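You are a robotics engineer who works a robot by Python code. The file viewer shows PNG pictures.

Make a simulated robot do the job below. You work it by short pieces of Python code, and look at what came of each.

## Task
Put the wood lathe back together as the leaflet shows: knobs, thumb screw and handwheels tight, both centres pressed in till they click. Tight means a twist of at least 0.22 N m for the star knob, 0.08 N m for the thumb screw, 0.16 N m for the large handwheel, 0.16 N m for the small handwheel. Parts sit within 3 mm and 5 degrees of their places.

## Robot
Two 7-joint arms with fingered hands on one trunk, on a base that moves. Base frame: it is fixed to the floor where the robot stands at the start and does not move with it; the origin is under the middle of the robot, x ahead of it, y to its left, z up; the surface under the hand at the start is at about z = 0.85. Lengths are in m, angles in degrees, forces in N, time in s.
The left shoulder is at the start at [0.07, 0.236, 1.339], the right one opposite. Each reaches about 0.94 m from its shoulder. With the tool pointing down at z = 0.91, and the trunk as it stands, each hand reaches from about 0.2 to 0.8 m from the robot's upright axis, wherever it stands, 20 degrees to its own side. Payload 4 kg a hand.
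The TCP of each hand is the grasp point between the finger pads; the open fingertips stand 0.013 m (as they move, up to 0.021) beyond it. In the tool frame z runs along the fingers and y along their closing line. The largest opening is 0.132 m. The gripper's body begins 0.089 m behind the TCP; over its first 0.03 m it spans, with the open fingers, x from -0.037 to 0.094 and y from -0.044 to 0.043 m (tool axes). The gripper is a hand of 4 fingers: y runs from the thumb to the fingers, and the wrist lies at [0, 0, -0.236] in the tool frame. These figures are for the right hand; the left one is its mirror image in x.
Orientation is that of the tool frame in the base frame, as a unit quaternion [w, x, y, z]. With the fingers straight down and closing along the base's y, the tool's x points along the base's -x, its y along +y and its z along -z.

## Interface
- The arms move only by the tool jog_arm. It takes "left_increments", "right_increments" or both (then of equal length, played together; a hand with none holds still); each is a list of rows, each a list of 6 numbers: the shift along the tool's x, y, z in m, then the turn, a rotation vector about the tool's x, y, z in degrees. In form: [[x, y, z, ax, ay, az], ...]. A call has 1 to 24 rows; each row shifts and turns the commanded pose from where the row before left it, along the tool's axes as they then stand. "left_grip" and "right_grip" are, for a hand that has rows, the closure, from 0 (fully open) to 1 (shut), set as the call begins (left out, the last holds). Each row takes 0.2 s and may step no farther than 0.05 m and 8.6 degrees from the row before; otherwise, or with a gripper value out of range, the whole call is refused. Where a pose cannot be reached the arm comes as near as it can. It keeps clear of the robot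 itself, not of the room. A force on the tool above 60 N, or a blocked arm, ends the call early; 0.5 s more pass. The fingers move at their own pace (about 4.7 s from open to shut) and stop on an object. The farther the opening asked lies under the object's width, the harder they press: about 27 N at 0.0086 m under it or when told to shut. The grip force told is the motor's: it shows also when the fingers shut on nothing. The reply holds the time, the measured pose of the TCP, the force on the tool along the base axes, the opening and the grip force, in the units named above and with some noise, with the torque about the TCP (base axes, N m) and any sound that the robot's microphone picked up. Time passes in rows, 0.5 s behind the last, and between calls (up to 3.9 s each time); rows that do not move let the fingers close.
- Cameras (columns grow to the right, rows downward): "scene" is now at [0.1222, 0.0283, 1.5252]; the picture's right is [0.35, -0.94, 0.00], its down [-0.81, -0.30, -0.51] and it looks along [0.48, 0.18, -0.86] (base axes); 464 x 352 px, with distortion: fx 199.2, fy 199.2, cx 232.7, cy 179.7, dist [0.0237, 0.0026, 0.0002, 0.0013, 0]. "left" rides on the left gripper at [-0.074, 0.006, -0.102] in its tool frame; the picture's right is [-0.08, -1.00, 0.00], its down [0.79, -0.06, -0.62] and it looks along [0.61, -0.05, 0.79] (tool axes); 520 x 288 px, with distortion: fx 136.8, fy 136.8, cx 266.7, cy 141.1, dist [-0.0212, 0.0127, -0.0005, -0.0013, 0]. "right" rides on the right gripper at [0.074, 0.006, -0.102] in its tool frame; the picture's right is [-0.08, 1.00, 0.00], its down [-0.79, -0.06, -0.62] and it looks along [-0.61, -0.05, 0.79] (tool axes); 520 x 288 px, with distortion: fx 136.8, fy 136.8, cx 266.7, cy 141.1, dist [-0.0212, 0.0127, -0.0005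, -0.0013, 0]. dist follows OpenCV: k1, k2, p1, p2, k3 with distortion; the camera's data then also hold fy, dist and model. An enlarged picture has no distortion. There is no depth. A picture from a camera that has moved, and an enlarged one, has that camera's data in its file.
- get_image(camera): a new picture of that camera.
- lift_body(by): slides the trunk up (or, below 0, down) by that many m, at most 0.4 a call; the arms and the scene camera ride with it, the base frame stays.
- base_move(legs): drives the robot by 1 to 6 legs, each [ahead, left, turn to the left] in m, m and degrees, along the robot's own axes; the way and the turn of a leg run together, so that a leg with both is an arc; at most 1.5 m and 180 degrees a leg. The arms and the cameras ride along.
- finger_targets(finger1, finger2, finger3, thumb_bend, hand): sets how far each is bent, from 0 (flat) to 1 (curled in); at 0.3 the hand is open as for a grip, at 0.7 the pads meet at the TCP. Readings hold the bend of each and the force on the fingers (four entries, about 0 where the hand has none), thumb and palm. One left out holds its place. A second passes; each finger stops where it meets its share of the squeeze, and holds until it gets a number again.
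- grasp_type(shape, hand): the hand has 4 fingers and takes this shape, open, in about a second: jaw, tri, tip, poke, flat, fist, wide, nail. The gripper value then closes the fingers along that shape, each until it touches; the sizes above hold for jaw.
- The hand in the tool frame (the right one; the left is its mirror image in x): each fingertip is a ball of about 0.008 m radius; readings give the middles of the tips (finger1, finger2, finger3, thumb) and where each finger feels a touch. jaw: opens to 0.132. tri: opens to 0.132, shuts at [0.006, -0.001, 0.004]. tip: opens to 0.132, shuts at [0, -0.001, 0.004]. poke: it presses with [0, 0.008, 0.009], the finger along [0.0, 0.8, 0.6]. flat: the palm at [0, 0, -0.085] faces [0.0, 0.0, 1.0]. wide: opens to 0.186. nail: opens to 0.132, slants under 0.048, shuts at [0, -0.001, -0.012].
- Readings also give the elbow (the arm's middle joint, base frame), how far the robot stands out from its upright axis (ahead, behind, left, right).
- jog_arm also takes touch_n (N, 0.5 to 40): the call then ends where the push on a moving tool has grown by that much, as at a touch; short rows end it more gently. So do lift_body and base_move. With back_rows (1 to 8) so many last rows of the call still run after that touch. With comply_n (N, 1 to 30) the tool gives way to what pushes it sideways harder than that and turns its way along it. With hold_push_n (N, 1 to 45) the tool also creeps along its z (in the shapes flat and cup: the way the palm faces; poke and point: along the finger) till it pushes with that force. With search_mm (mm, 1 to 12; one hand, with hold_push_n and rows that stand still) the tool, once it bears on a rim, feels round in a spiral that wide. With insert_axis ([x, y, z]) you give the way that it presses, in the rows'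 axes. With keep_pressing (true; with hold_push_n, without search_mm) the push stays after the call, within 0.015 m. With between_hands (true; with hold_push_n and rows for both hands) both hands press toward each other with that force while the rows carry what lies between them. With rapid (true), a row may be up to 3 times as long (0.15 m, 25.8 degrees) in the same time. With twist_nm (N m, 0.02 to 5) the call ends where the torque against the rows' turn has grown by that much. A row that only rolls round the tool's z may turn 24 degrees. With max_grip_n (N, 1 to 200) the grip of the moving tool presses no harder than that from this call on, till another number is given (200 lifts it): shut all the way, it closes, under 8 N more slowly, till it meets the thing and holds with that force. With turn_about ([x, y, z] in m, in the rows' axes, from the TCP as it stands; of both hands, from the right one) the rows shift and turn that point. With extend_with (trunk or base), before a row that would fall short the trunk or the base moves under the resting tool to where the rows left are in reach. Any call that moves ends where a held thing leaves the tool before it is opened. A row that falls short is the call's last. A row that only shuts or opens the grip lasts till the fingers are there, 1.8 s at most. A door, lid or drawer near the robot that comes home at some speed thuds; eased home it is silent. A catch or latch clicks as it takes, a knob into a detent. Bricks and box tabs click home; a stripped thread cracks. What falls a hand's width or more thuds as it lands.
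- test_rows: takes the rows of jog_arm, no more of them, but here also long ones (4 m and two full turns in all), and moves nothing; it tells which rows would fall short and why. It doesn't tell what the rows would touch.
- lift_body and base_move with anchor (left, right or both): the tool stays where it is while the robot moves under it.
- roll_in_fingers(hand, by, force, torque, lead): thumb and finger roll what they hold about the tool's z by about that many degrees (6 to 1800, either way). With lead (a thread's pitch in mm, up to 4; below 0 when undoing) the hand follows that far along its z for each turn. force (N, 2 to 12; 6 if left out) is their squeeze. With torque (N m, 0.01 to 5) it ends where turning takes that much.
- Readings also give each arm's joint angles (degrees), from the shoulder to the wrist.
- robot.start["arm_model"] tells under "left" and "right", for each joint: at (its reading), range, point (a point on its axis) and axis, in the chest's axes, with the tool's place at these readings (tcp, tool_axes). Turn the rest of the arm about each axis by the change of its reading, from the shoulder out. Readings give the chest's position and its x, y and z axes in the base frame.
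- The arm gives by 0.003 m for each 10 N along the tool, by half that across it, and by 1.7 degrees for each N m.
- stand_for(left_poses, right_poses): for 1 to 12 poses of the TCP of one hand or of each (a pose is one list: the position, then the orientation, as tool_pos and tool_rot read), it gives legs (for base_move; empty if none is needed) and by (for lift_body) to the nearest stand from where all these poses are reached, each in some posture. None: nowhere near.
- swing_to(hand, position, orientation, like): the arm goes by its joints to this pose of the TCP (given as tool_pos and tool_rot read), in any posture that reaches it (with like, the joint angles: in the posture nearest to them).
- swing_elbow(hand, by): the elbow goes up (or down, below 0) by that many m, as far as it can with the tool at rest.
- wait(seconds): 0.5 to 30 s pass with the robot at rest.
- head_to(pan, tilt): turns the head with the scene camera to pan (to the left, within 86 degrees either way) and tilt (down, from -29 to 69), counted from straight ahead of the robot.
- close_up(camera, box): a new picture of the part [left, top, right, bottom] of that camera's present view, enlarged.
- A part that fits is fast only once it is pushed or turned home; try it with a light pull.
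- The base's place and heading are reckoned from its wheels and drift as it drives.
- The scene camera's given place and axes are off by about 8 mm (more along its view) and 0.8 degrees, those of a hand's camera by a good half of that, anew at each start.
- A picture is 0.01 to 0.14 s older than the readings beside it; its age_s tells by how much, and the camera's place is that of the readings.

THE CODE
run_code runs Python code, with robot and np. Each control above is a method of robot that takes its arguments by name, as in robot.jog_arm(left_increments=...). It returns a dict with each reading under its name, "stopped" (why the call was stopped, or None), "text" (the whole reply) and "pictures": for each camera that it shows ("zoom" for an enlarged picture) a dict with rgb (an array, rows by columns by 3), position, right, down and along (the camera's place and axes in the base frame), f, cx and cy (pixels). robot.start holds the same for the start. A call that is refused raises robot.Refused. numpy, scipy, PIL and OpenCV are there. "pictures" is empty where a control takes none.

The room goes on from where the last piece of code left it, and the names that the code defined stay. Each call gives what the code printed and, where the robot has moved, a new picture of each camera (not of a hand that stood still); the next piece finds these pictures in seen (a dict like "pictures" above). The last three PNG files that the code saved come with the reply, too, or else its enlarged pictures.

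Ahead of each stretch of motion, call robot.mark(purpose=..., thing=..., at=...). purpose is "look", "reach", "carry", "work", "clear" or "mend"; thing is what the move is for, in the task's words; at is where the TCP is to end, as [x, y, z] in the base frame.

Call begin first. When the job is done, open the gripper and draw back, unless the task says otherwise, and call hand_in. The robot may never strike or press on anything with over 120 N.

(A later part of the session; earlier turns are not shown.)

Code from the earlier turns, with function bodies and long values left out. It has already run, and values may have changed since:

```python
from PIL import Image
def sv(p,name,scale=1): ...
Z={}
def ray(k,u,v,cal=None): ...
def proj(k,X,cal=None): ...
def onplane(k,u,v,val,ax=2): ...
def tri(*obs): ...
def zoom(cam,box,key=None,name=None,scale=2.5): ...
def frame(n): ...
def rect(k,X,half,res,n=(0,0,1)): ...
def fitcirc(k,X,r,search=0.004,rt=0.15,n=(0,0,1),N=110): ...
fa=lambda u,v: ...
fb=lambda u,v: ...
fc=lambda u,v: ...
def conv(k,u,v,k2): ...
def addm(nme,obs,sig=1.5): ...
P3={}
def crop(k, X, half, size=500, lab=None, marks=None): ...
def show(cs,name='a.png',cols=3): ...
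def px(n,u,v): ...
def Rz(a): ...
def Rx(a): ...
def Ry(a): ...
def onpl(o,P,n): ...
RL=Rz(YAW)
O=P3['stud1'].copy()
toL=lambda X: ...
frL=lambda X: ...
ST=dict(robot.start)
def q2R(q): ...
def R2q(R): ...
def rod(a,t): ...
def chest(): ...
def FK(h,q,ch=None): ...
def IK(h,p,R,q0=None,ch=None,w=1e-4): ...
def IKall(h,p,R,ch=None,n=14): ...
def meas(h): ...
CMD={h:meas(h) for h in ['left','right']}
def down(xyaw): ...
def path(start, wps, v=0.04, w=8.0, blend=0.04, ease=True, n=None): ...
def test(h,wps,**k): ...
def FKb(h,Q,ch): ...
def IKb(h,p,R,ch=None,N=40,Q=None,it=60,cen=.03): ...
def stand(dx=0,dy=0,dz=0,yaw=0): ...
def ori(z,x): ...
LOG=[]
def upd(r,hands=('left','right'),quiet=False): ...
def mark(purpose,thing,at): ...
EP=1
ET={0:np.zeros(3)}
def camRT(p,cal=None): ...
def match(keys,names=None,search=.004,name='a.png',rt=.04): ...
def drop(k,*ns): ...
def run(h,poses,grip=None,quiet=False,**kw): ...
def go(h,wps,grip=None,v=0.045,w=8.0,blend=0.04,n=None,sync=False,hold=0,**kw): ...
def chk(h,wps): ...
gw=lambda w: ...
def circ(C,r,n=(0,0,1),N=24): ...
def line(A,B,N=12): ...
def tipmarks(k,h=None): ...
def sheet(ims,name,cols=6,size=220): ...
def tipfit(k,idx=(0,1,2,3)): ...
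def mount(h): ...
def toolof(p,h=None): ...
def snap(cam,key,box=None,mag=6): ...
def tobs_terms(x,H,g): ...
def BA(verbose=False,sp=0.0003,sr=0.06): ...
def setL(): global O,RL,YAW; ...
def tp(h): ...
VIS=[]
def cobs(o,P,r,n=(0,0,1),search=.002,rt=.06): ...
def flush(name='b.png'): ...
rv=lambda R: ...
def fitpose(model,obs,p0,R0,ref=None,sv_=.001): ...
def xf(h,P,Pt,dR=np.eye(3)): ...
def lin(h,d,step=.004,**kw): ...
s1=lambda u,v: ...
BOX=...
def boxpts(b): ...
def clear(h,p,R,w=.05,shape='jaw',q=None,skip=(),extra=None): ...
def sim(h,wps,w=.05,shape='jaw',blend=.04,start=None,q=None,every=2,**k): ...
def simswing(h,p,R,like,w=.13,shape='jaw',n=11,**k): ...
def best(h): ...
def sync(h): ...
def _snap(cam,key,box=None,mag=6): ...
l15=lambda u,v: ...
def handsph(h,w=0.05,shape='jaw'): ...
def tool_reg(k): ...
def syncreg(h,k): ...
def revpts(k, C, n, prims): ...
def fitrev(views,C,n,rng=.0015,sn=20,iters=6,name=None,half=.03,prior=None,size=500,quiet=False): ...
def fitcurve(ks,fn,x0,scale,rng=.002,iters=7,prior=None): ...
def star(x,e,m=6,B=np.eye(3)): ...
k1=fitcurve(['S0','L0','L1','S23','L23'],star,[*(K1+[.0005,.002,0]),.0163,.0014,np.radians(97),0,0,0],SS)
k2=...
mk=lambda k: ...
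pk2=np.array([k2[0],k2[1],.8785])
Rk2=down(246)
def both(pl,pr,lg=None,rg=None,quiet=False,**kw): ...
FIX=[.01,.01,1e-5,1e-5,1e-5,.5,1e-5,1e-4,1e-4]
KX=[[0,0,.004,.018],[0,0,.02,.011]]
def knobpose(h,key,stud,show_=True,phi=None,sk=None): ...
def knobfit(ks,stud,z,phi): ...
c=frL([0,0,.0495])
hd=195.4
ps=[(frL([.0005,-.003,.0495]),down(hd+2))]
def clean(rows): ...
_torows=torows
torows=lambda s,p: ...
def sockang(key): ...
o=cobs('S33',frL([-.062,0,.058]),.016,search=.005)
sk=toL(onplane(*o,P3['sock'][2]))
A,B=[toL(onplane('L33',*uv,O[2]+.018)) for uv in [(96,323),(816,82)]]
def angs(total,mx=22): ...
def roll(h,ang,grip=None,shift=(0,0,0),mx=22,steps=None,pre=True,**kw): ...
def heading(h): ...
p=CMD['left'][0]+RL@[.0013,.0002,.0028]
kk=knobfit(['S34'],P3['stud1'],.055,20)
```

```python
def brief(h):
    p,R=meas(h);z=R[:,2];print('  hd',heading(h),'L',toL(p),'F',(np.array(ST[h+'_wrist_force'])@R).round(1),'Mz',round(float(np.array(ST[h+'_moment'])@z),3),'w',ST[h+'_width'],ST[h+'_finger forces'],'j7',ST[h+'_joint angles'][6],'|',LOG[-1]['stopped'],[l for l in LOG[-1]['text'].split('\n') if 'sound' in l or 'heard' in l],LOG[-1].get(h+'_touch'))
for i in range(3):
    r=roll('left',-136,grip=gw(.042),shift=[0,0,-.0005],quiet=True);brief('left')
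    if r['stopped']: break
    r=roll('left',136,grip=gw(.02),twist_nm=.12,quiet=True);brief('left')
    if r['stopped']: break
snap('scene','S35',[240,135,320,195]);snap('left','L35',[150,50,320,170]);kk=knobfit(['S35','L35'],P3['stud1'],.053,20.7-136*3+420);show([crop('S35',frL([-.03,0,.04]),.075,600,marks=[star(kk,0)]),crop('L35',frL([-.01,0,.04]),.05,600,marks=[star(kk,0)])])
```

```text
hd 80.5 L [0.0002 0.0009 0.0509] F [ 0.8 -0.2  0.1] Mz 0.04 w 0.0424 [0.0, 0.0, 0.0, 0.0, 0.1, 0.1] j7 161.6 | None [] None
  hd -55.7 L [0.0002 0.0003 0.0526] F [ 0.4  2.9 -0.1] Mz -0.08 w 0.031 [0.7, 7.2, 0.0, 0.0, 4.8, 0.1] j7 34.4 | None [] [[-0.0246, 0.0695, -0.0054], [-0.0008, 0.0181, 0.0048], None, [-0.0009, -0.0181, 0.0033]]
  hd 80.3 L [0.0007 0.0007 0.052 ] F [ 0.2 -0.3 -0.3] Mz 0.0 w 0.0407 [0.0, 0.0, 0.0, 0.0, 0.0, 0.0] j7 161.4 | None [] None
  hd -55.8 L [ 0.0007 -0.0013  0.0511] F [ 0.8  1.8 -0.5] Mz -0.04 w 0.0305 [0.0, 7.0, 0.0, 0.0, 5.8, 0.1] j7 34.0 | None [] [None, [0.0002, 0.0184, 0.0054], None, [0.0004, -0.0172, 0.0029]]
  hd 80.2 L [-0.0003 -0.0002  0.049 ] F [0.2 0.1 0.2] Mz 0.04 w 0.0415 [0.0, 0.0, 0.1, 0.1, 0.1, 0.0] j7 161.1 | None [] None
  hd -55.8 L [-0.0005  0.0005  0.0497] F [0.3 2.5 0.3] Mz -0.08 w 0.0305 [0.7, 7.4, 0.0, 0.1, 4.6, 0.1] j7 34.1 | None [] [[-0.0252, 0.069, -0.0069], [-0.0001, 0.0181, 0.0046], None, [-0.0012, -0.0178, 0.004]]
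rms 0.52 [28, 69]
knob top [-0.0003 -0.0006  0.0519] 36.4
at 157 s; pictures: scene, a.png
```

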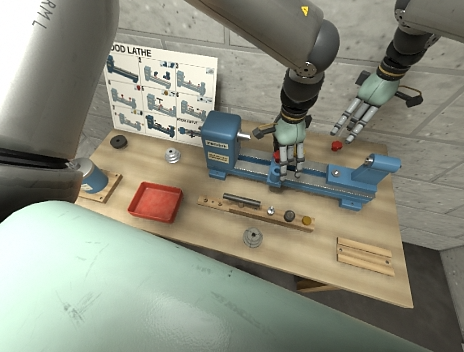

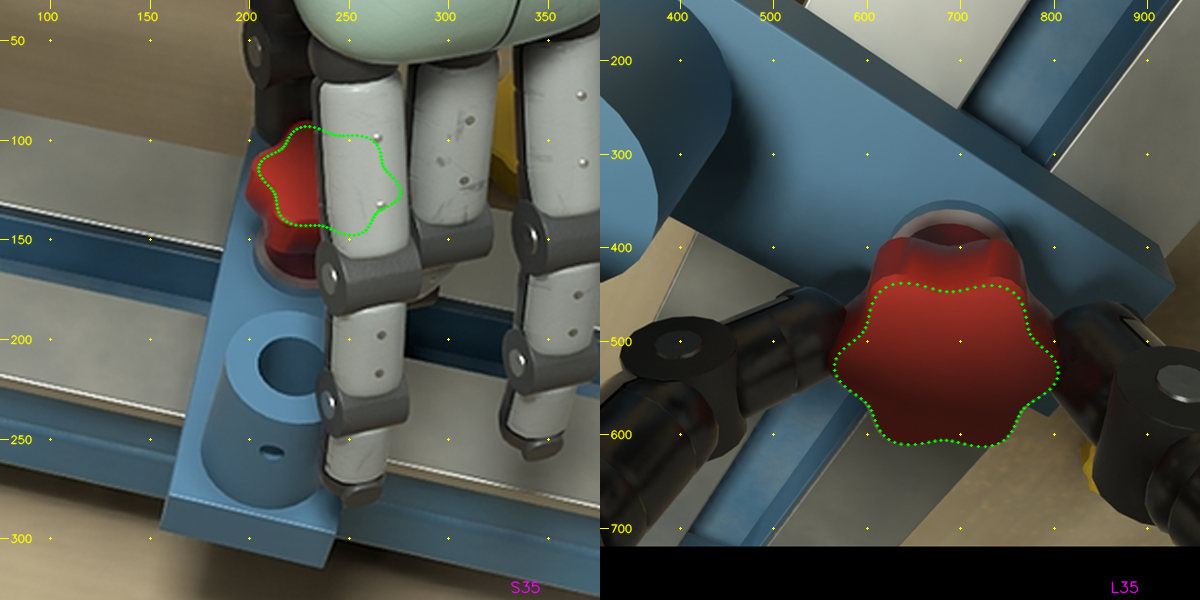

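```python
r=roll('left',-136,grip=gw(.042),quiet=True);brief('left')
r=roll('left',120,grip=gw(.02),twist_nm=.1,mx=10,quiet=True);brief('left')
snap('scene','S36',[240,135,320,195]);snap('left','L36',[150,50,320,170]);show([crop('S36',frL([-.03,0,.04]),.075,600),crop('L36',frL([-.01,0,.04]),.05,600)])
```

```text
hd 80.4 L [-0.0004  0.0008  0.0502] F [-0.9  0.7 -0.4] Mz -0.01 w 0.0403 [0.0, 0.0, 0.0, 0.1, 0.0, 0.0] j7 161.6 | None [] None
  hd -40.0 L [0.0008 0.0006 0.0492] F [0.1 0.9 0. ] Mz -0.04 w 0.0302 [0.0, 7.1, 0.0, 0.1, 6.3, 0.1] j7 48.6 | None [] [None, [0.0006, 0.0182, 0.0039], None, [-0.0006, -0.0171, 0.0029]]
at 164 s; pictures: scene, left, a.png
```

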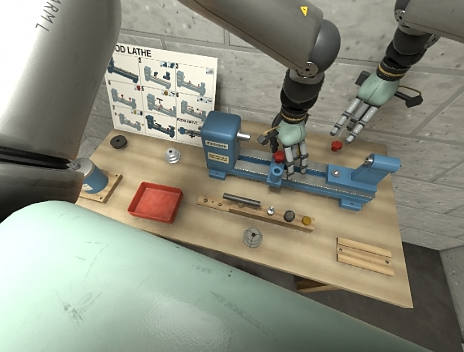

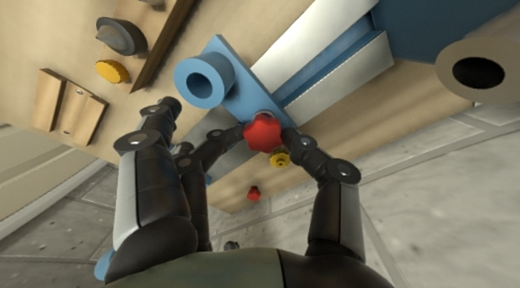

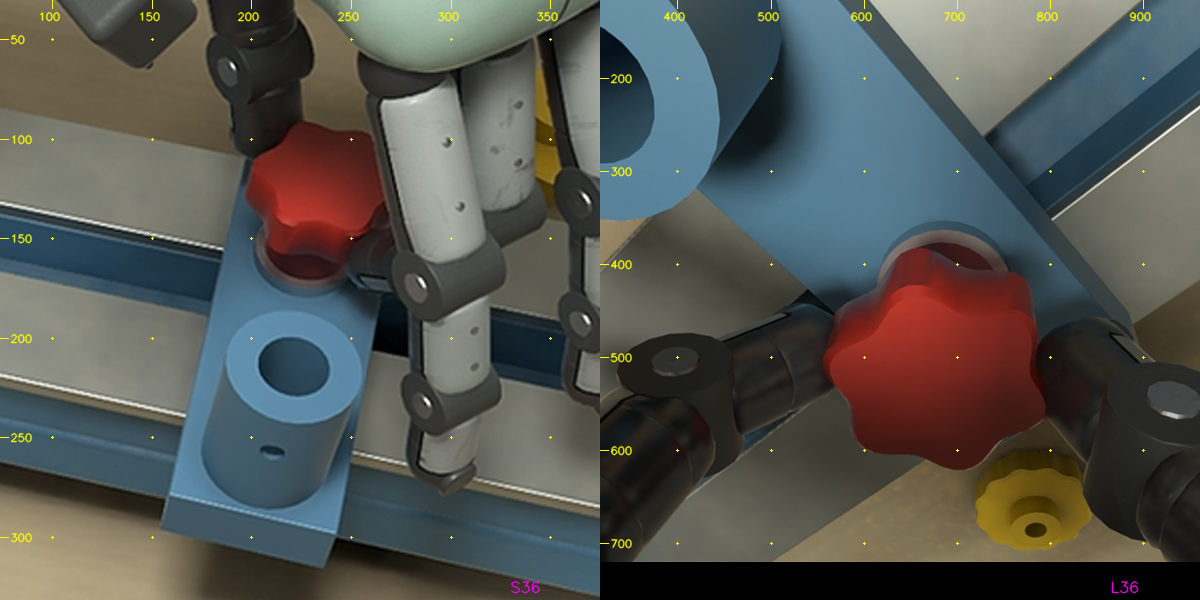

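```python
knobfit(['S36'],P3['stud1'],.052,37)
r=roll('left',-120,grip=gw(.042),quiet=True);brief('left')
r=roll('left',110,grip=gw(.02),twist_nm=.1,mx=10,quiet=True);brief('left')
snap('scene','S37',[240,135,320,195]);snap('left','L37',[190,50,360,170]);show([crop('S37',frL([-.03,0,.04]),.075,600),crop('L37',frL([-.01,0,.04]),.05,600)])
```

```text
rms 0.29 [79]
knob top [0.0001 0.     0.0532] 37.1
  hd 80.3 L [-0.0002  0.0002  0.0522] F [ 0.7 -0.1  1.3] Mz 0.01 w 0.0408 [0.1, 0.0, 0.0, 0.0, 0.0, 0.1] j7 161.5 | None [] None
  hd -29.9 L [0.0001 0.0008 0.0502] F [-1.3  2.4  0.4] Mz -0.01 w 0.0287 [0.1, 8.3, 0.0, 0.1, 6.8, 0.0] j7 57.6 | None [] [None, [-0.0002, 0.0182, 0.0056], None, [0.0007, -0.0169, 0.0047]]
at 171 s; pictures: scene, left, a.png
```

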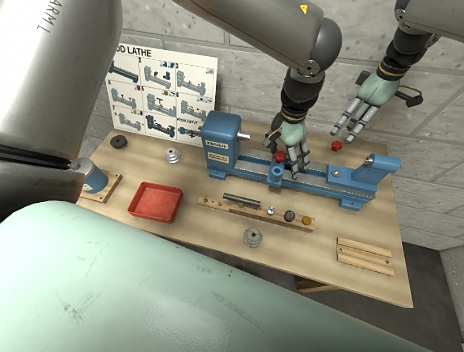

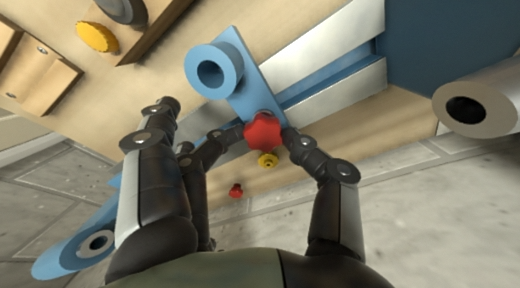

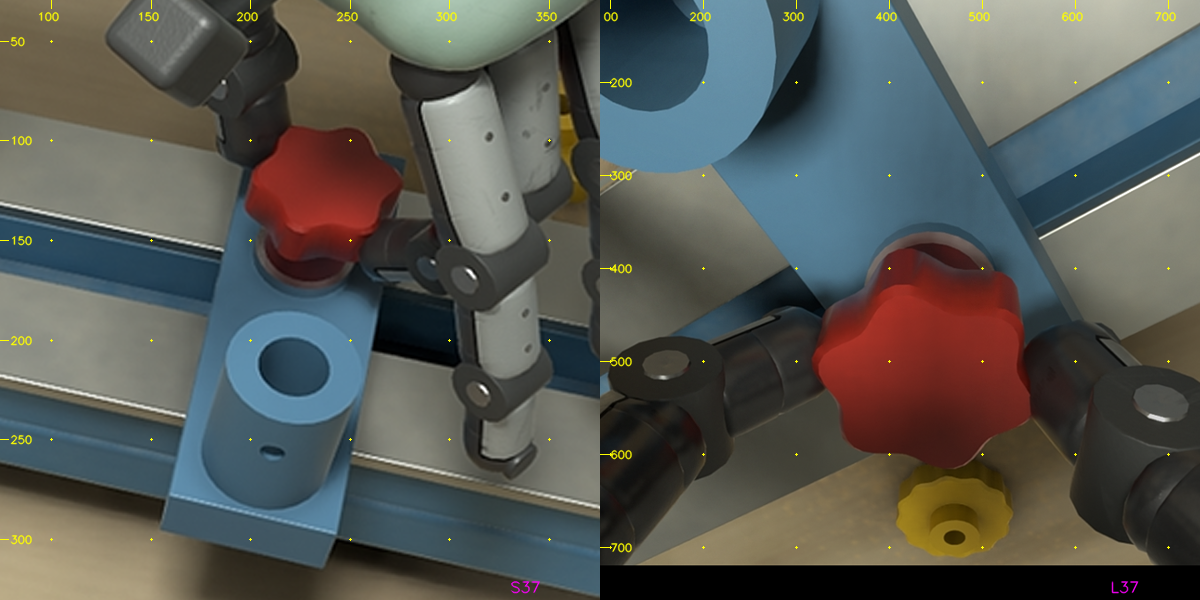

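```python
back=110
for i in range(4):
    r=roll('left',-back,grip=gw(.042),quiet=True)
    if r['stopped']: brief('left');break
    back=125;r=roll('left',back,grip=gw(.02),twist_nm=.1,mx=13,quiet=True);brief('left')
    if r['stopped']: break
snap('scene','S38',[240,135,320,195]);snap('left','L38',[190,50,360,170]);show([crop('S38',frL([-.03,0,.04]),.075,600),crop('L38',frL([-.01,0,.04]),.05,600)])
```

```text
hd -44.8 L [ 0.0008 -0.001   0.0501] F [ 1.2 -0.1 -0.2] Mz -0.04 w 0.0303 [0.0, 7.4, 0.0, 0.1, 6.5, 0.0] j7 43.7 | None [] [None, [-0.0006, 0.0176, 0.0051], None, [0.0, -0.0181, 0.0037]]
  hd -44.9 L [ 0.0005 -0.0003  0.0501] F [-0.7  3.5 -0.1] Mz -0.0 w 0.0297 [0.0, 8.0, 0.0, 0.0, 5.5, 0.0] j7 43.6 | None [] [None, [-0.0011, 0.0177, 0.0053], None, [0.0019, -0.0182, 0.0038]]
  hd -44.6 L [-0.0001 -0.0001  0.0492] F [-0.6  3.  -0.3] Mz -0.11 w 0.0303 [0.1, 7.7, 0.0, 0.0, 5.7, 0.1] j7 43.9 | None [] [None, [0.0004, 0.0177, 0.0051], None, [0.0006, -0.0166, 0.0029]]
  hd 59.6 L [0.0001 0.0004 0.0499] F [-1.  -0.2  0.2] Mz 0.02 w 0.0293 [0.0, 7.0, 0.0, 0.0, 6.7, 0.0] j7 141.1 | stopped in row 4 (left hand): the torque grew by the amount asked; the commanded pose is now the measured one [] [None, [0.0002, 0.0163, 0.0055], None, [0.0003, -0.0176, 0.0045]]
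at 195 s; pictures: scene, left, a.png
```

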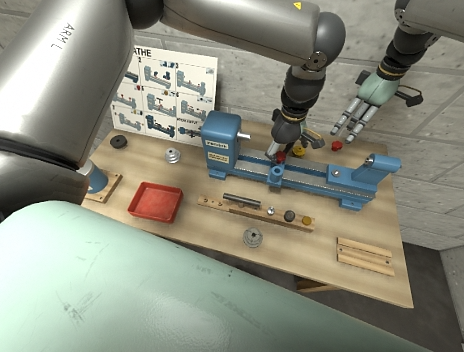

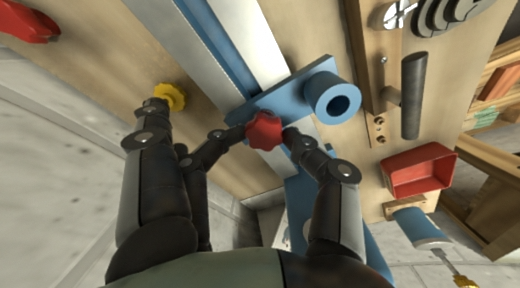

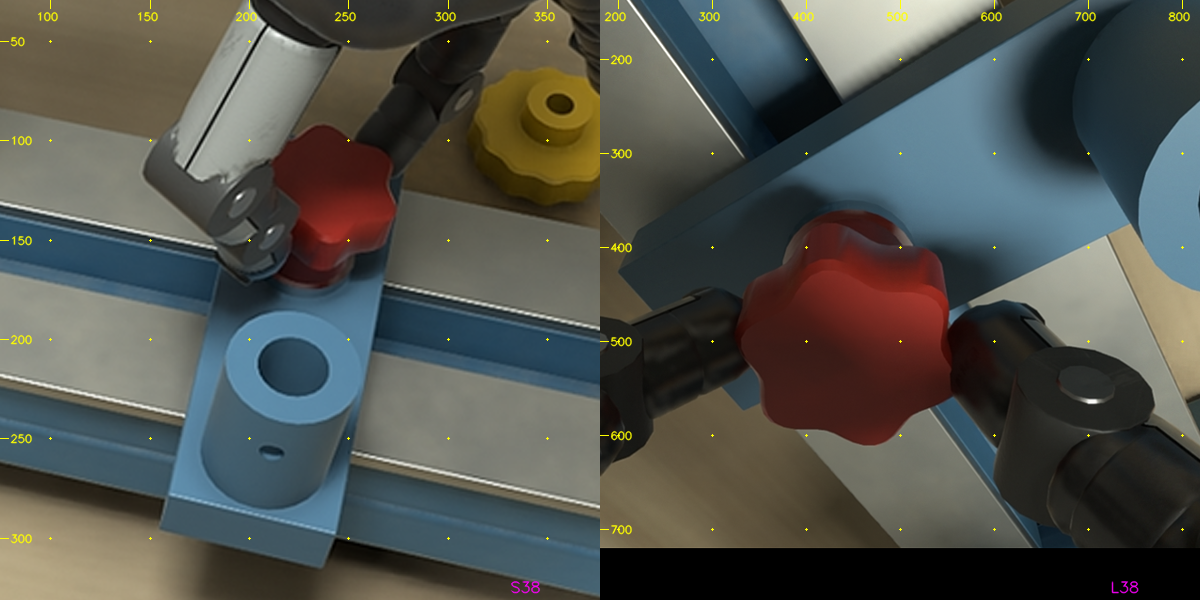

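```python
ka=knobfit(['S38'],P3['stud1'],.052,18)
r=roll('left',0,grip=gw(.015),steps=np.arange(2,21,2),twist_nm=.33,max_grip_n=22,quiet=True);brief('left')
snap('scene','S39',[240,135,320,195]);kb=knobfit(['S39'],P3['stud1'],.052,np.degrees(ka[5])+heading('left')-59.6+4);show([crop('S39',frL([-.03,0,.04]),.075,600,marks=[star(kb,0)])])
```

```text
rms 0.3 [58]
knob top [ 0.0001 -0.0002  0.0514] 17.4
  hd 40.5 L [-0.0001  0.0009  0.0492] F [-1.9  0.2 -1.2] Mz -0.35 w 0.0287 [0.0, 21.5, 0.0, 0.1, 21.7, 0.1] j7 122.6 | None [] [None, [0.0004, 0.0167, 0.0051], None, [0.0008, -0.0184, 0.0032]]
rms 0.28 [71]
knob top [ 0.0001 -0.0002  0.0512] 0.5
at 199 s; pictures: scene, left, a.png
```

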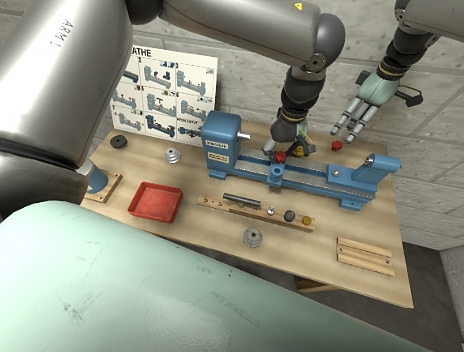

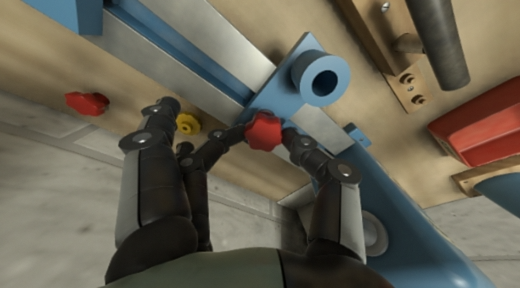

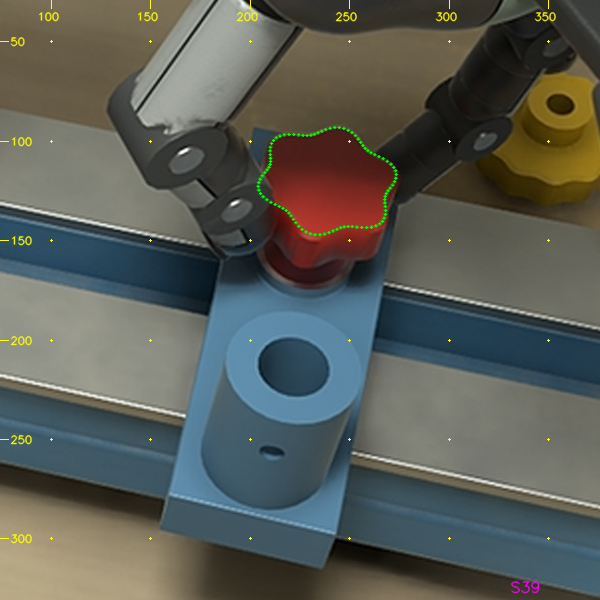

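```python
def handsph(h,w=0.05,shape='jaw'):
    s=1 if h=='right' else -1;S=[]
    for x in (-.018,.018):
        for y in (-.022,.022):
            for z in (-.107,-.13): S.append([x,y,z,.023])
    S+=[[0,0,-.16,.04],[0,0,-.2,.043],[0,0,-.236,.05],[s*.078,.006,-.105,.018],[s*.055,.004,-.112,.013],[.045 if h=='left' else 0,0,-.112,.012]]
    u=(w-.031)/(.0915-.031)
    F=np.array([[.0245,.0045],[.0377,-.012],[.047,-.044],[.03,-.092]])*(1-u)+u*np.array([[.0553,.005],[.0613,-.0174],[.058,-.0494],[.03,-.092]])
    T=np.array([[-.0256,.0037],[-.033,-.017],[-.0515,-.046],[-.028,-.09]])*(1-u)+u*np.array([[-.056,.004],[-.0567,-.0176],[-.06,-.0514],[-.028,-.09]])
    SPR=np.array([[.102,-.012],[.0866,-.0317],[.0646,-.0564],[.03,-.092]]);SP2=np.array([[.08,.003],[.074,-.02],[.062,-.052],[.03,-.092]])
    def fing(x,J,r):
        J=np.c_[np.full(4,x),J,r];return [J[0]]+[J[i]+(J[i+1]-J[i])*t for i in range(3) for t in (1/3,2/3,1)]
    for i,x in enumerate((.023,0,-.023)):
        spare=(shape in('tip','nail') and i!=1) or (shape=='tri' and i==2)
        for J in ([SPR,SP2] if spare else [F]): S+=fing(s*x,J,[.0085,.0095,.0105,.01])
    return np.array(S+fing(0,T,[.0095,.011,.012,.011]))
CYL={'quill':(1,[0,.1],.0118,-.226,-.2163),'barrel':(1,[0,.1],.0202,-.284,-.2245),'tscrew':(1,[0,.1],.004,-.298,-.28),'spindle':(1,[0,.1],.013,.0964,.232),'sthread':(1,[0,.1],.006,.23,.25),'sock':(2,[-.0628,0],.016,0,.058),
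'knobA':(2,[0,0],.018,.02,.0515),'live':(2,[-.1505,-.065],.0148,-.05,-.021),'livetip':(2,[-.1505,-.065],.006,-.05,-.003),'spur':(2,[-.1505,-.0155],.011,-.05,-.009),'crack':(2,[-.229,.025],.027,-.08,-.042)}
for n in ['quill','spindle','sock','live','spur','crack']: BOX.pop(n,None)
BOX['ts']=([-.0145,-.284,0],[.0145,-.2245,.1])
def clear(h,p,R,w=.05,shape='jaw',q=None,skip=(),extra=None,ch=None):
    S=handsph(h,w,shape)
    if extra is not None: S=np.vstack([S,extra])
    C=p+S[:,:3]@R.T;r=S[:,3]
    if q is not None:
        pts=FK(h,q,ch)[2];C=np.vstack([C,line(pts[3],pts[4],8),line(pts[1],pts[3],8)]);r=np.r_[r,[.05]*8,[.06]*8]
    C=toL(C);out={}
    for n,(lo,hi) in BOX.items():
        if n in skip: continue
        d=np.linalg.norm(np.maximum(0,np.maximum(np.array(lo)-C,C-np.array(hi))),axis=1)-r;out[n]=(round(d.min()*1000),int(d.argmin()))
    for n,(ax,c,rr,a,b) in CYL.items():
        if n in skip: continue
        o=[i for i in range(3) if i!=ax];d=np.hypot(np.maximum(0,np.linalg.norm(C[:,o]-c,axis=1)-rr),np.maximum(0,np.maximum(a-C[:,ax],C[:,ax]-b)))-r;out[n]=(round(d.min()*1000),int(d.argmin()))
    return sorted(out.items(),key=lambda a:a[1][0])[:3]
for w in (.031,.042): print(w,[(hd,clear('right',frL([0,-.1732,.051]),down(hd),w,'tip',skip=['tsbase','bed'])[0][1][0]) for hd in list(range(60,160,5))+list(range(210,315,5))])
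c0=chest()
for dx,dz in ((0,-.03),(0,-.06),(0,-.09),(.04,0)):
    ch=(c0[0]+[dx,0,dz],c0[1]);out=[]
    for h,p,R,q in [('right',pk2,Rk2,[95,0,-140,35,-60,45,-20]),('right',pk2+[-.02,0,.08],Rk2,[95,0,-140,35,-60,45,-20]),('right',frL([0,-.173,.085]),Rk2,[114,28,-118,100,-70,18,10]),('left',frL([-.15,.08,.005]),down(275),[125,27,-119,130,-61,17,-8]),('left',frL([-.15,.08,.09]),down(275),[125,27,-119,130,-61,17,-8]),('left',frL([-.063,0,.15]),down(275),[125,27,-119,130,-61,17,-8])]:
        Q,mg,_=IKb(h,np.array(p),R,ch,Q=[q],it=40);out.append(int(mg[0]))
    print(dx,dz,out)
```

```text
0.031 [(60, 3), (65, 7), (70, 11), (75, 16), (80, 20), (85, 24), (90, 27), (95, 30), (100, 29), (105, 27), (110, 26), (115, 25), (120, 24), (125, 23), (130, 19), (135, 15), (140, 10), (145, 6), (150, 1), (155, -3), (210, -7), (215, -3), (220, 1), (225, 5), (230, 10), (235, 14), (240, 19), (245, 23), (250, 24), (255, 25), (260, 24), (265, 21), (270, 19), (275, 18), (280, 18), (285, 18), (290, 20), (295, 16), (300, 12), (305, 7), (310, 3)]
0.042 [(60, 3), (65, 7), (70, 11), (75, 16), (80, 20), (85, 24), (90, 27), (95, 30), (100, 29), (105, 27), (110, 26), (115, 25), (120, 24), (125, 23), (130, 20), (135, 15), (140, 10), (145, 6), (150, 1), (155, -3), (210, -8), (215, -4), (220, 1), (225, 5), (230, 10), (235, 14), (240, 19), (245, 23), (250, 24), (255, 25), (260, 24), (265, 21), (270, 19), (275, 18), (280, 18), (285, 18), (290, 20), (295, 16), (300, 12), (305, 7), (310, 3)]
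0 -0.03 [-9, 12, 19, 11, 10, 25]
0 -0.06 [0, 9, 19, 10, 10, 24]
0 -0.09 [0, 6, 18, 10, 11, 23]
0.04 0 [18, 17, 20, 6, 3, 26]
at 199 s; pictures: none, as the robot has not moved
```

```python
mark('clear','star knob',frL([-.16,.08,.09]))
run('left',[CMD['left']],grip=gw(.044),quiet=True);sync('left')
wl=[(frL([0,0,.105]),down(25)),(frL([-.08,.015,.115]),down(-30)),(frL([-.165,.08,.085]),down(-85))]
sim('left',wl,.044,'tip',every=3)
r=go('left',wl,v=.04)
mark('reach','star knob',pk2)
r=upd(robot.base_move(legs=[[0.03,0,0]]))
def newepoch():
    global EP
    ET[EP]=np.zeros(3);EP+=1
newepoch()
for h in CMD: sync(h)
snap('scene','S40',[130,120,405,270])
match(['S40'],['stud2','crack','live','thumb','scrA','scrB','scrC','ws2','pulley','quill2','yhub'],search=.004,name='b.png')
chk('right',[(pk2+[0,0,.06],Rk2),(pk2,Rk2),(pk2+[-.02,0,.13],Rk2),(frL([0,-.173,.085]),down(304)),(frL([0,-.173,.05]),down(226))])
chk('left',[(frL([-.15,.08,.003]),down(275)),(frL([-.15,.08,.09]),down(275)),(frL([-.063,0,.15]),down(275))])
```

```text
0 [-0.     0.001  0.064] [ 115    9 -119   95  -64   22  120] 20 [('knobA', (6, 34)), ('sock', (29, 64)), ('bj', (33, 34))]
3 [-0.014  0.003  0.102] [ 123    9 -121  100  -60   27  101] 24 [('knobA', (39, 34)), ('spindle', (44, 69)), ('sock', (48, 64))]
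6 [-0.055  0.011  0.111] [ 126   12 -120  109  -58   26   84] 25 [('sock', (40, 34)), ('spindle', (51, 68)), ('head', (57, 70))]
9 [-0.091  0.025  0.109] [ 127   15 -119  118  -57   24   65] 26 [('sock', (48, 34)), ('head', (53, 70)), ('spindle', (59, 68))]
12 [-0.125  0.049  0.099] [ 127   18 -118  126  -57   20   46] 17 [('head', (51, 70)), ('sock', (57, 64)), ('spindle', (68, 70))]
15 [-0.161  0.077  0.086] [ 127   22 -117  135  -58   15   27] 8 [('bar', (65, 64)), ('head', (66, 70)), ('sock', (81, 64))]
16 [-0.165  0.08   0.085] [ 126   23 -117  136  -58   15   25] 7 [('bar', (63, 64)), ('head', (69, 70)), ('sock', (84, 64))]
t 204.3 stopped: None {"left joints allow a turn about the tool's z of": [200.0, -150.0]}
  left pos [0.3513 0.2864 1.0098] L [-0.1657  0.0803  0.0841] err mm [-0.7  0.2 -0.9] deg [-0.1 -0.2 -0.1] F [-0.9, -0.2, -0.8] M [0.0, -0.02, -0.04] w 0.0448 g 0.0 [0.0, 0.0, 0.0, 0.0, 0.0, 0.0] q [ 126   22 -116  136  -59   14   26]
t 205.8 stopped: None {}
  left pos [0.3829 0.2855 1.0083] L [-0.1343  0.0765  0.0826] err mm [30.9 -0.7 -2.4] deg [ 0.  -0.2 -0.1] F [0.7, 0.7, 0.3] M [-0.02, 0.02, -0.01] w 0.0448 g 0.0 [0.0, 0.0, 0.1, 0.1, 0.0, 0.0] q [ 126   22 -116  136  -59   14   26]
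  right pos [0.7323 0.0367 1.0092] L [ 0.1906 -0.2036  0.0835] err mm [30.9 -0.6 -1.5] deg [-0.1  0.1  0.2] F [0.7, 0.1, -0.4] M [-0.01, 0.01, -0.01] w 0.0402 g 0.0 [0.0, 0.0, 0.0, 0.1, 0.0, 0.0] q [ 108    4 -134   47  -70   41  -24]
every row is in reach
every row is in reach
at 206 s; pictures: scene, right, left, b.png
```

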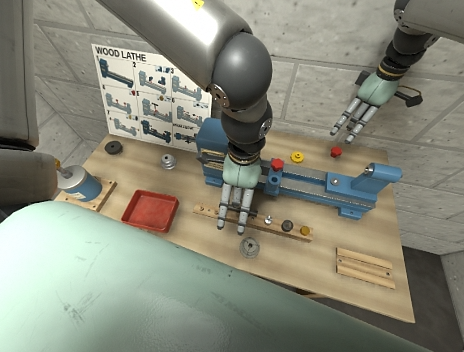

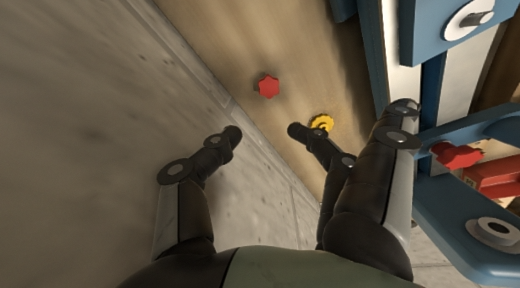

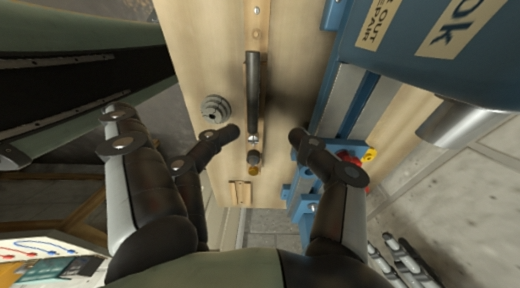

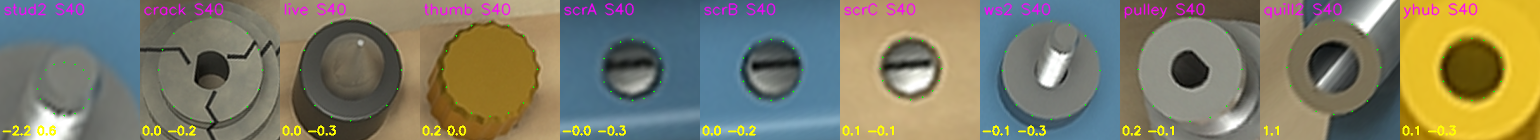

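```python
drop('S40','stud2');snap('left','L40',[195,0,340,190]);match(['L40'],['crack','scrC','scrD','live','scrA'],search=.003,name='c.png');BA(['stud2']);setL()
k2=fitcurve(['S40'],star,k2,FIX,rng=.003);print(k2[:3],np.degrees(k2[5]));pk2=np.array([k2[0],k2[1],.8785])
r=go('right',[(pk2+[0,0,.024],Rk2)],grip=gw(.043),v=.03)
snap('right','R41',[220,80,320,170]);kk=fitcurve(['R41'],star,k2,FIX,rng=.003);d=kk[:3]-Z['R41']['tool'][0];print(kk[:3]-k2[:3],d)
show([crop('R41',pk2,.045,600,marks=tipmarks('R41')+[star(kk,0)])])
```

```text
scene [5.5 2.4 2.4] [ 0.33 -0.39  0.06] +- [0.4 0.6 0.4] [0.05 0.04 0.04]
left [ 2.7 -0.7  0.8] [-0.14 -0.21  0.32] +- [0.2 0.2 0.3] [0.04 0.04 0.04]
right [2.1 1.2 1.4] [ 0.12  0.06 -0.18] +- [0.2 0.2 0.3] [0.06 0.05 0.04]
ET {0: array([ 0.75,  1.51, -0.09]), 1: array([-0.07, -0.75, -0.05])}
stud2 [0.5397 0.0486 0.9597] L [-0.0001 -0.1739  0.034 ] [0.4 0.5 0.4] {'S23': 0.1, 'S29': 0.1, 'L29': 0.1, 'S31': 0.1, 'L31': 0.1}
 outl scrD {'L40': 9.7};cost 173 560 {'S29': (0.07, 0.014), 'L31': (0.77, 0.093), 'S31': (0.05, 0.012), 'S40': (0.08, 0.039), 'L40': (0.12, 0.023)}
YAW 5.289862629959943 [0.5237 0.221  0.9258]
rms 0.21 [76]
[0.7263 0.0336 0.8806] 5.811533888847404
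t 208.0 stopped: None {"right joints allow a turn about the tool's z of": [210.0, -160.0]}
  right pos [0.7251 0.0351 0.9055] L [ 0.1834 -0.2037 -0.0203] err mm [-1.2  1.5  3. ] deg [-0.1  0.1  0.2] F [0.5, -0.4, 0.1] M [0.0, -0.01, -0.01] w 0.042 g 0.1 [0.0, 0.0, 0.0, 0.1, 0.0, 0.0] q [  97    6 -129   46  -65   31  -22]
rms 0.37 [78]
[-0.0009  0.0014 -0.    ] [ 0.0004  0.0004 -0.0228]
at 208 s; pictures: scene, right, c.png, a.png
```

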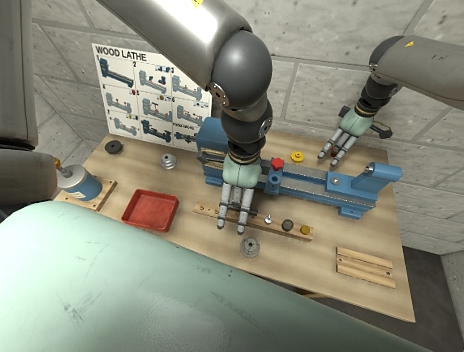

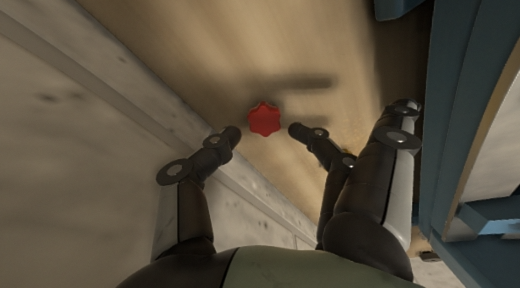

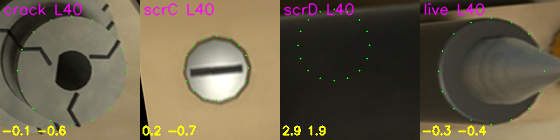

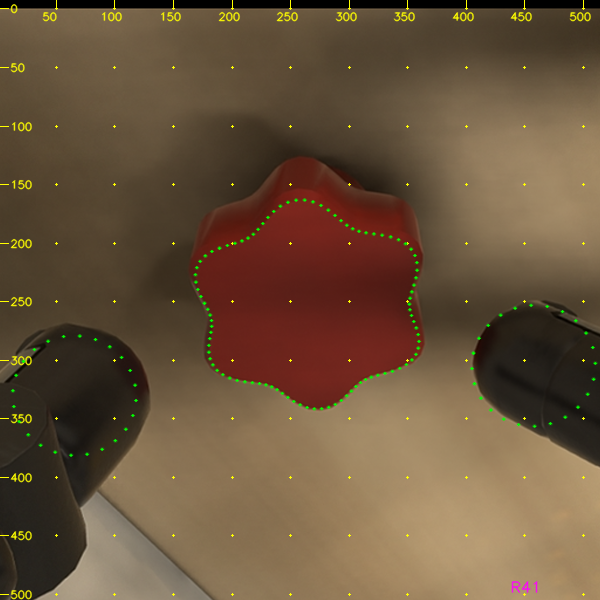

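```python
drop('L40','scrD');FZ=[.01,.01,.01,1e-5,1e-5,.5,1e-5,1e-4,1e-4]
kk=fitcurve(['R41'],star,kk,FZ,rng=.001);d1=kk[:3]-Z['R41']['tool'][0];print(d1)
zz=k2[2]-best('right')[0][2];t,dr=ray('R41',*proj('R41',kk[:3]));zz=(zz+d1[2])/2;d=d1+dr*(zz-d1[2])/dr[2];print(d)
p,R=CMD['right'];r=go('right',[(p+d+[0,0,-.0022],R)],n=3)
r=run('right',[CMD['right']],grip=gw(.015),max_grip_n=12)
snap('right','R42',[220,90,320,180]);kk=fitcurve(['R42'],star,k2,FZ);t=Z['R42']['tool'];KO=(kk[:3]-t[0])@t[1];print(KO)
Rn=down(302);ph=frL([0,-.1732,.078])
wr=[(pk2+[0,0,.07],down(250)),(frL([.13,-.15,.085]),down(258)),(frL([.03,-.155,.088]),down(280)),(ph,Rn)]
sim('right',wr,.031,'tip',extra=KX,every=1)
```

```text
rms 0.25 [81]
[ 0.0007  0.0008 -0.0237]
[ 0.0007  0.0009 -0.0238]
t 209.1 stopped: None {"right joints allow a turn about the tool's z of": [230.0, -160.0]}
  right pos [0.724  0.0341 0.8775] L [ 0.1822 -0.2046 -0.0483] err mm [-3.  -0.3  1. ] deg [-0.1  0.1  0.2] F [-0.1, 0.3, -0.9] M [0.02, -0.01, 0.0] w 0.042 g 0.0 [0.1, 0.1, 0.0, 0.0, 0.1, 0.0] q [  93    5 -128   41  -66   29  -25]
t 210.4 stopped: None {'left_mean force': [-0.01, -0.21, 0.04], 'right_mean force': [0.18, 0.03, 0.03], 'right_touch': [None, [0.0001, 0.018, 0.0045], None, [-0.0003, -0.0177, 0.003]], "right joints allow a turn about the tool's z of": [230.0, -160.0]}
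  right pos [0.7244 0.0338 0.8772] L [ 0.1826 -0.2049 -0.0486] err mm [-2.6 -0.6  0.7] deg [-0.1  0.1  0.2] F [1.3, -0.7, -0.2] M [0.0, 0.0, 0.0] w 0.0311 g 12.6 [0.0, 11.1, 0.1, 0.0, 11.0, 0.1] q [  93    5 -128   41  -66   29  -25]
rms 0.33 [72]
[ 0.0045  0.0005 -0.0088]
0 [ 0.183 -0.205 -0.027] [  95    5 -128   42  -67   31  -26] 17 [('table', (17, 75)), ('bed', (28, 14)), ('wall', (31, 70))]
1 [ 0.181 -0.202  0.012] [ 100    6 -129   47  -68   32  -26] 16 [('bed', (33, 14)), ('wall', (33, 70)), ('tsbase', (39, 14))]
2 [ 0.165 -0.186  0.045] [ 106    8 -128   57  -68   32  -24] 16 [('tsbase', (40, 14)), ('bed', (47, 24)), ('wall', (47, 70))]
3 [ 0.142 -0.164  0.069] [ 111   10 -127   67  -67   31  -20] 17 [('tsbase', (47, 24)), ('bed', (59, 24)), ('quill', (61, 16))]
4 [ 0.113 -0.153  0.083] [ 115   13 -126   77  -65   30  -19] 18 [('tsbase', (54, 24)), ('quill', (54, 27)), ('barrel', (59, 27))]
5 [ 0.078 -0.153  0.087] [ 118   17 -126   88  -64   27  -21] 19 [('quill', (39, 28)), ('barrel', (46, 28)), ('ts', (48, 27))]
6 [ 0.049 -0.155  0.087] [ 120   20 -125   96  -63   25  -24] 20 [('quill', (29, 27)), ('barrel', (35, 28)), ('ts', (37, 27))]
7 [ 0.027 -0.159  0.086] [ 121   23 -125  101  -63   23  -29] 21 [('quill', (28, 28)), ('barrel', (28, 28)), ('ts', (32, 27))]
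8 [ 0.013 -0.165  0.082] [ 121   25 -125  105  -63   22  -36] 21 [('barrel', (23, 28)), ('quill', (28, 28)), ('ts', (29, 28))]
9 [ 0.003 -0.171  0.079] [ 121   26 -125  107  -63   21  -43] 21 [('barrel', (22, 29)), ('quill', (26, 38)), ('ts', (28, 28))]
10 [ 0.    -0.173  0.078] [ 121   27 -125  108  -63   20  -45] 20 [('barrel', (22, 29)), ('quill', (25, 38)), ('ts', (29, 28))]
at 210 s; pictures: scene, right, 1101_zoom.png, 1102_zoom.png, 1103_zoom.png
```

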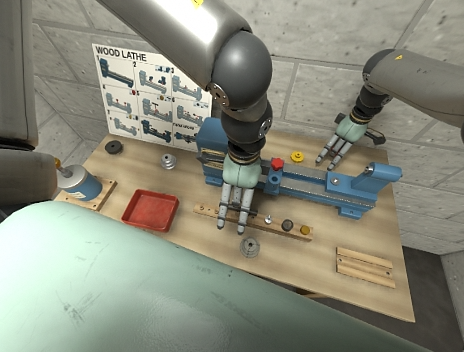

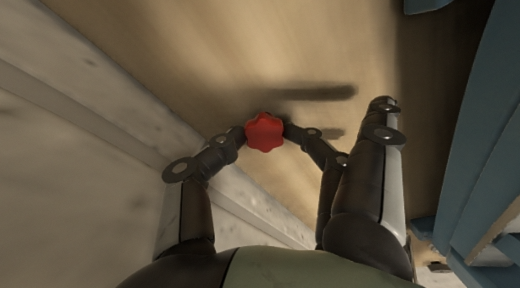

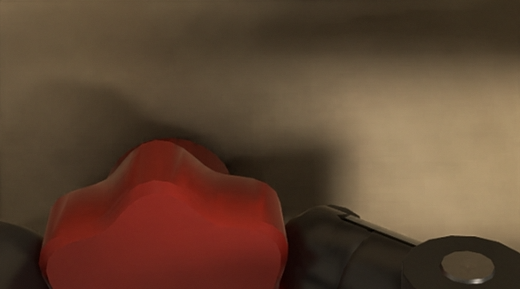

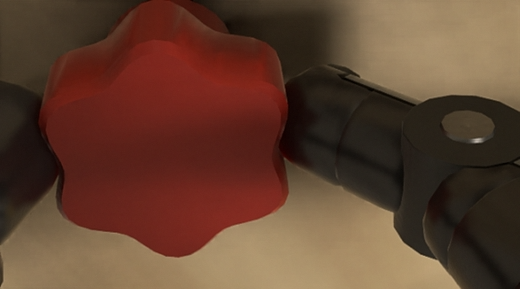

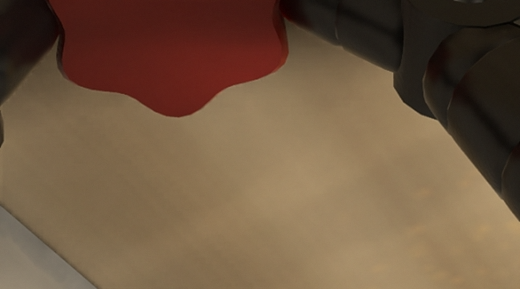

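```python
k0=k2.copy();k0[:3]=t[0]+t[1]@[0,0,-.003];kk=fitcurve(['R42'],star,k0,FIX,rng=.001);KO=(kk[:3]-t[0])@t[1];print(KO,t[0])
mark('carry','star knob',frL([0,-.173,.055]))
r=go('right',wr,v=.035)
snap('right','R43',[130,20,500,190]);snap('scene','S43',[260,130,405,260])
match(['S43'],['ws2','live','thumb','scrB','yhub'],search=.002,name='b.png');match(['R43'],['ws2','scrB','live','thumb','yhub','nose'],search=.003,name='c.png')
show([crop('R43',ph-[0,0,.02],.045,700),crop('S43',ph-[0,0,.02],.05,700)])
```

```text
rms 0.35 [73]
[-0.0008 -0.0001 -0.003 ] [0.7261 0.0347 0.879 ]
t 213.3 stopped: None {'right_touch': [None, [-0.0002, 0.0179, 0.005], None, [0.0003, -0.0177, 0.0033]], "right joints allow a turn about the tool's z of": [220.0, -130.0]}
  right pos [0.5378 0.0484 1.0044] L [-0.0019 -0.1732  0.0786] err mm [-1.9 -0.2  0.6] deg [ 0.   0.  -0.2] F [-0.4, 0.7, -0.4] M [0.0, 0.02, 0.02] w 0.0311 g 12.0 [0.1, 11.1, 0.1, 0.0, 11.0, 0.0] q [ 119   29 -121  109  -67   18  -46]
at 213 s; pictures: scene, right, b.png, c.png, a.png
```

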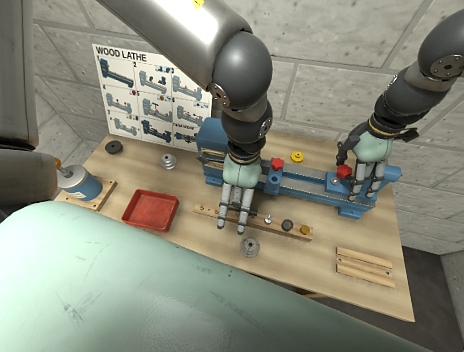

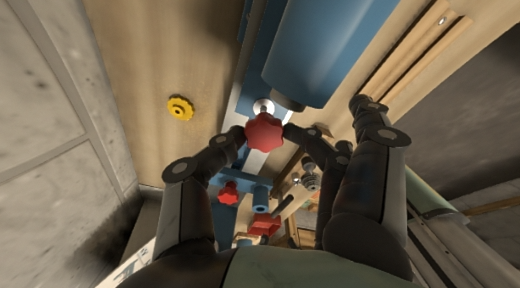

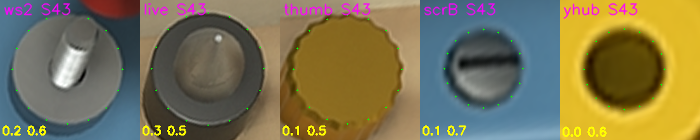

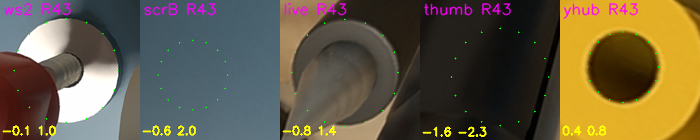

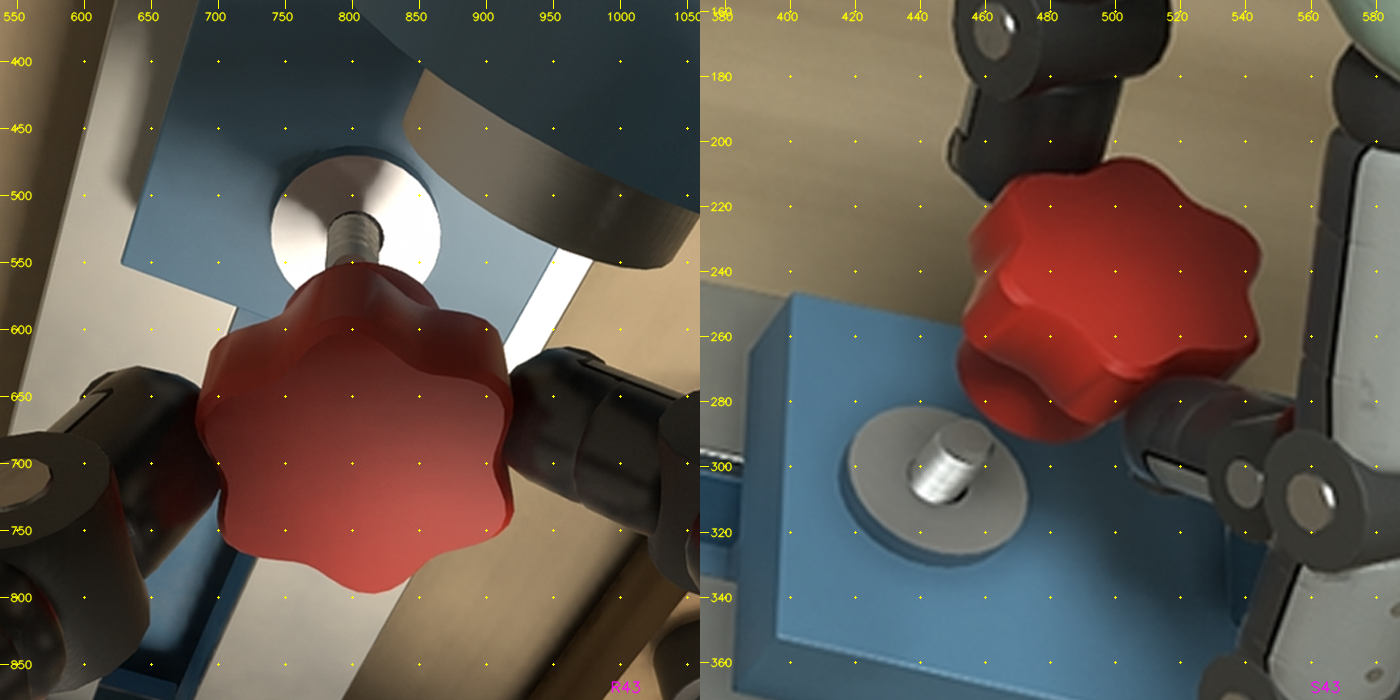

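```python
drop('R43','scrB','thumb');BA(['stud2']);setL()
t=tool_reg('R43');k0=k1.copy();k0[:3]=t[0]+t[1]@KO;k0[5]=np.radians(2)
kk=fitcurve(['R43','S43'],star,k0,[.01,.01,.01,1e-5,1e-5,.5,1e-5,.1,.1],rng=.001);print(toL(k0[:3]),toL(kk[:3]),np.degrees(kk[7:]),(kk[:3]-t[0])@t[1])
Bt=kk[:3]+t[1]@[0,0,.0297];print(toL(Bt))
show([crop(k,ph-[0,0,.02],.035,600,marks=[star(kk,0),circ(Bt,.0105)]) for k in ['R43','S43']])
```

```text
scene [5.5 2.3 2.4] [ 0.33 -0.39  0.06] +- [0.4 0.5 0.4] [0.05 0.04 0.04]
left [ 2.8 -0.7  0.7] [-0.14 -0.21  0.32] +- [0.2 0.2 0.3] [0.04 0.04 0.04]
right [2.2 1.3 1.4] [ 0.14  0.07 -0.18] +- [0.2 0.2 0.3] [0.05 0.04 0.04]
ET {0: array([ 0.84,  1.75, -0.09]), 1: array([-0.02, -0.52, -0.04])}
stud2 [0.5397 0.0489 0.9599] L [ 0.0001 -0.1728  0.0341] [0.3 0.3 0.3] {'S23': 0.1, 'S29': 0.1, 'L29': 0.1, 'S31': 0.1, 'L31': 0.1}
cost 169 574 {'S31': (0.05, 0.013), 'S40': (0.05, 0.024), 'L40': (0.21, 0.025), 'R43': (0.33, 0.051), 'S43': (0.08, 0.024)}
YAW 5.293235085359088 [0.5238 0.2213 0.9259]
rms 0.31 [86, 84]
[-0.0021 -0.1728  0.0823] [-0.0018 -0.1736  0.0833] [-0.1358 -0.0508] [ 0.      0.0001 -0.004 ]
[-0.0018 -0.1736  0.0536]
at 213 s; pictures: a.png
```

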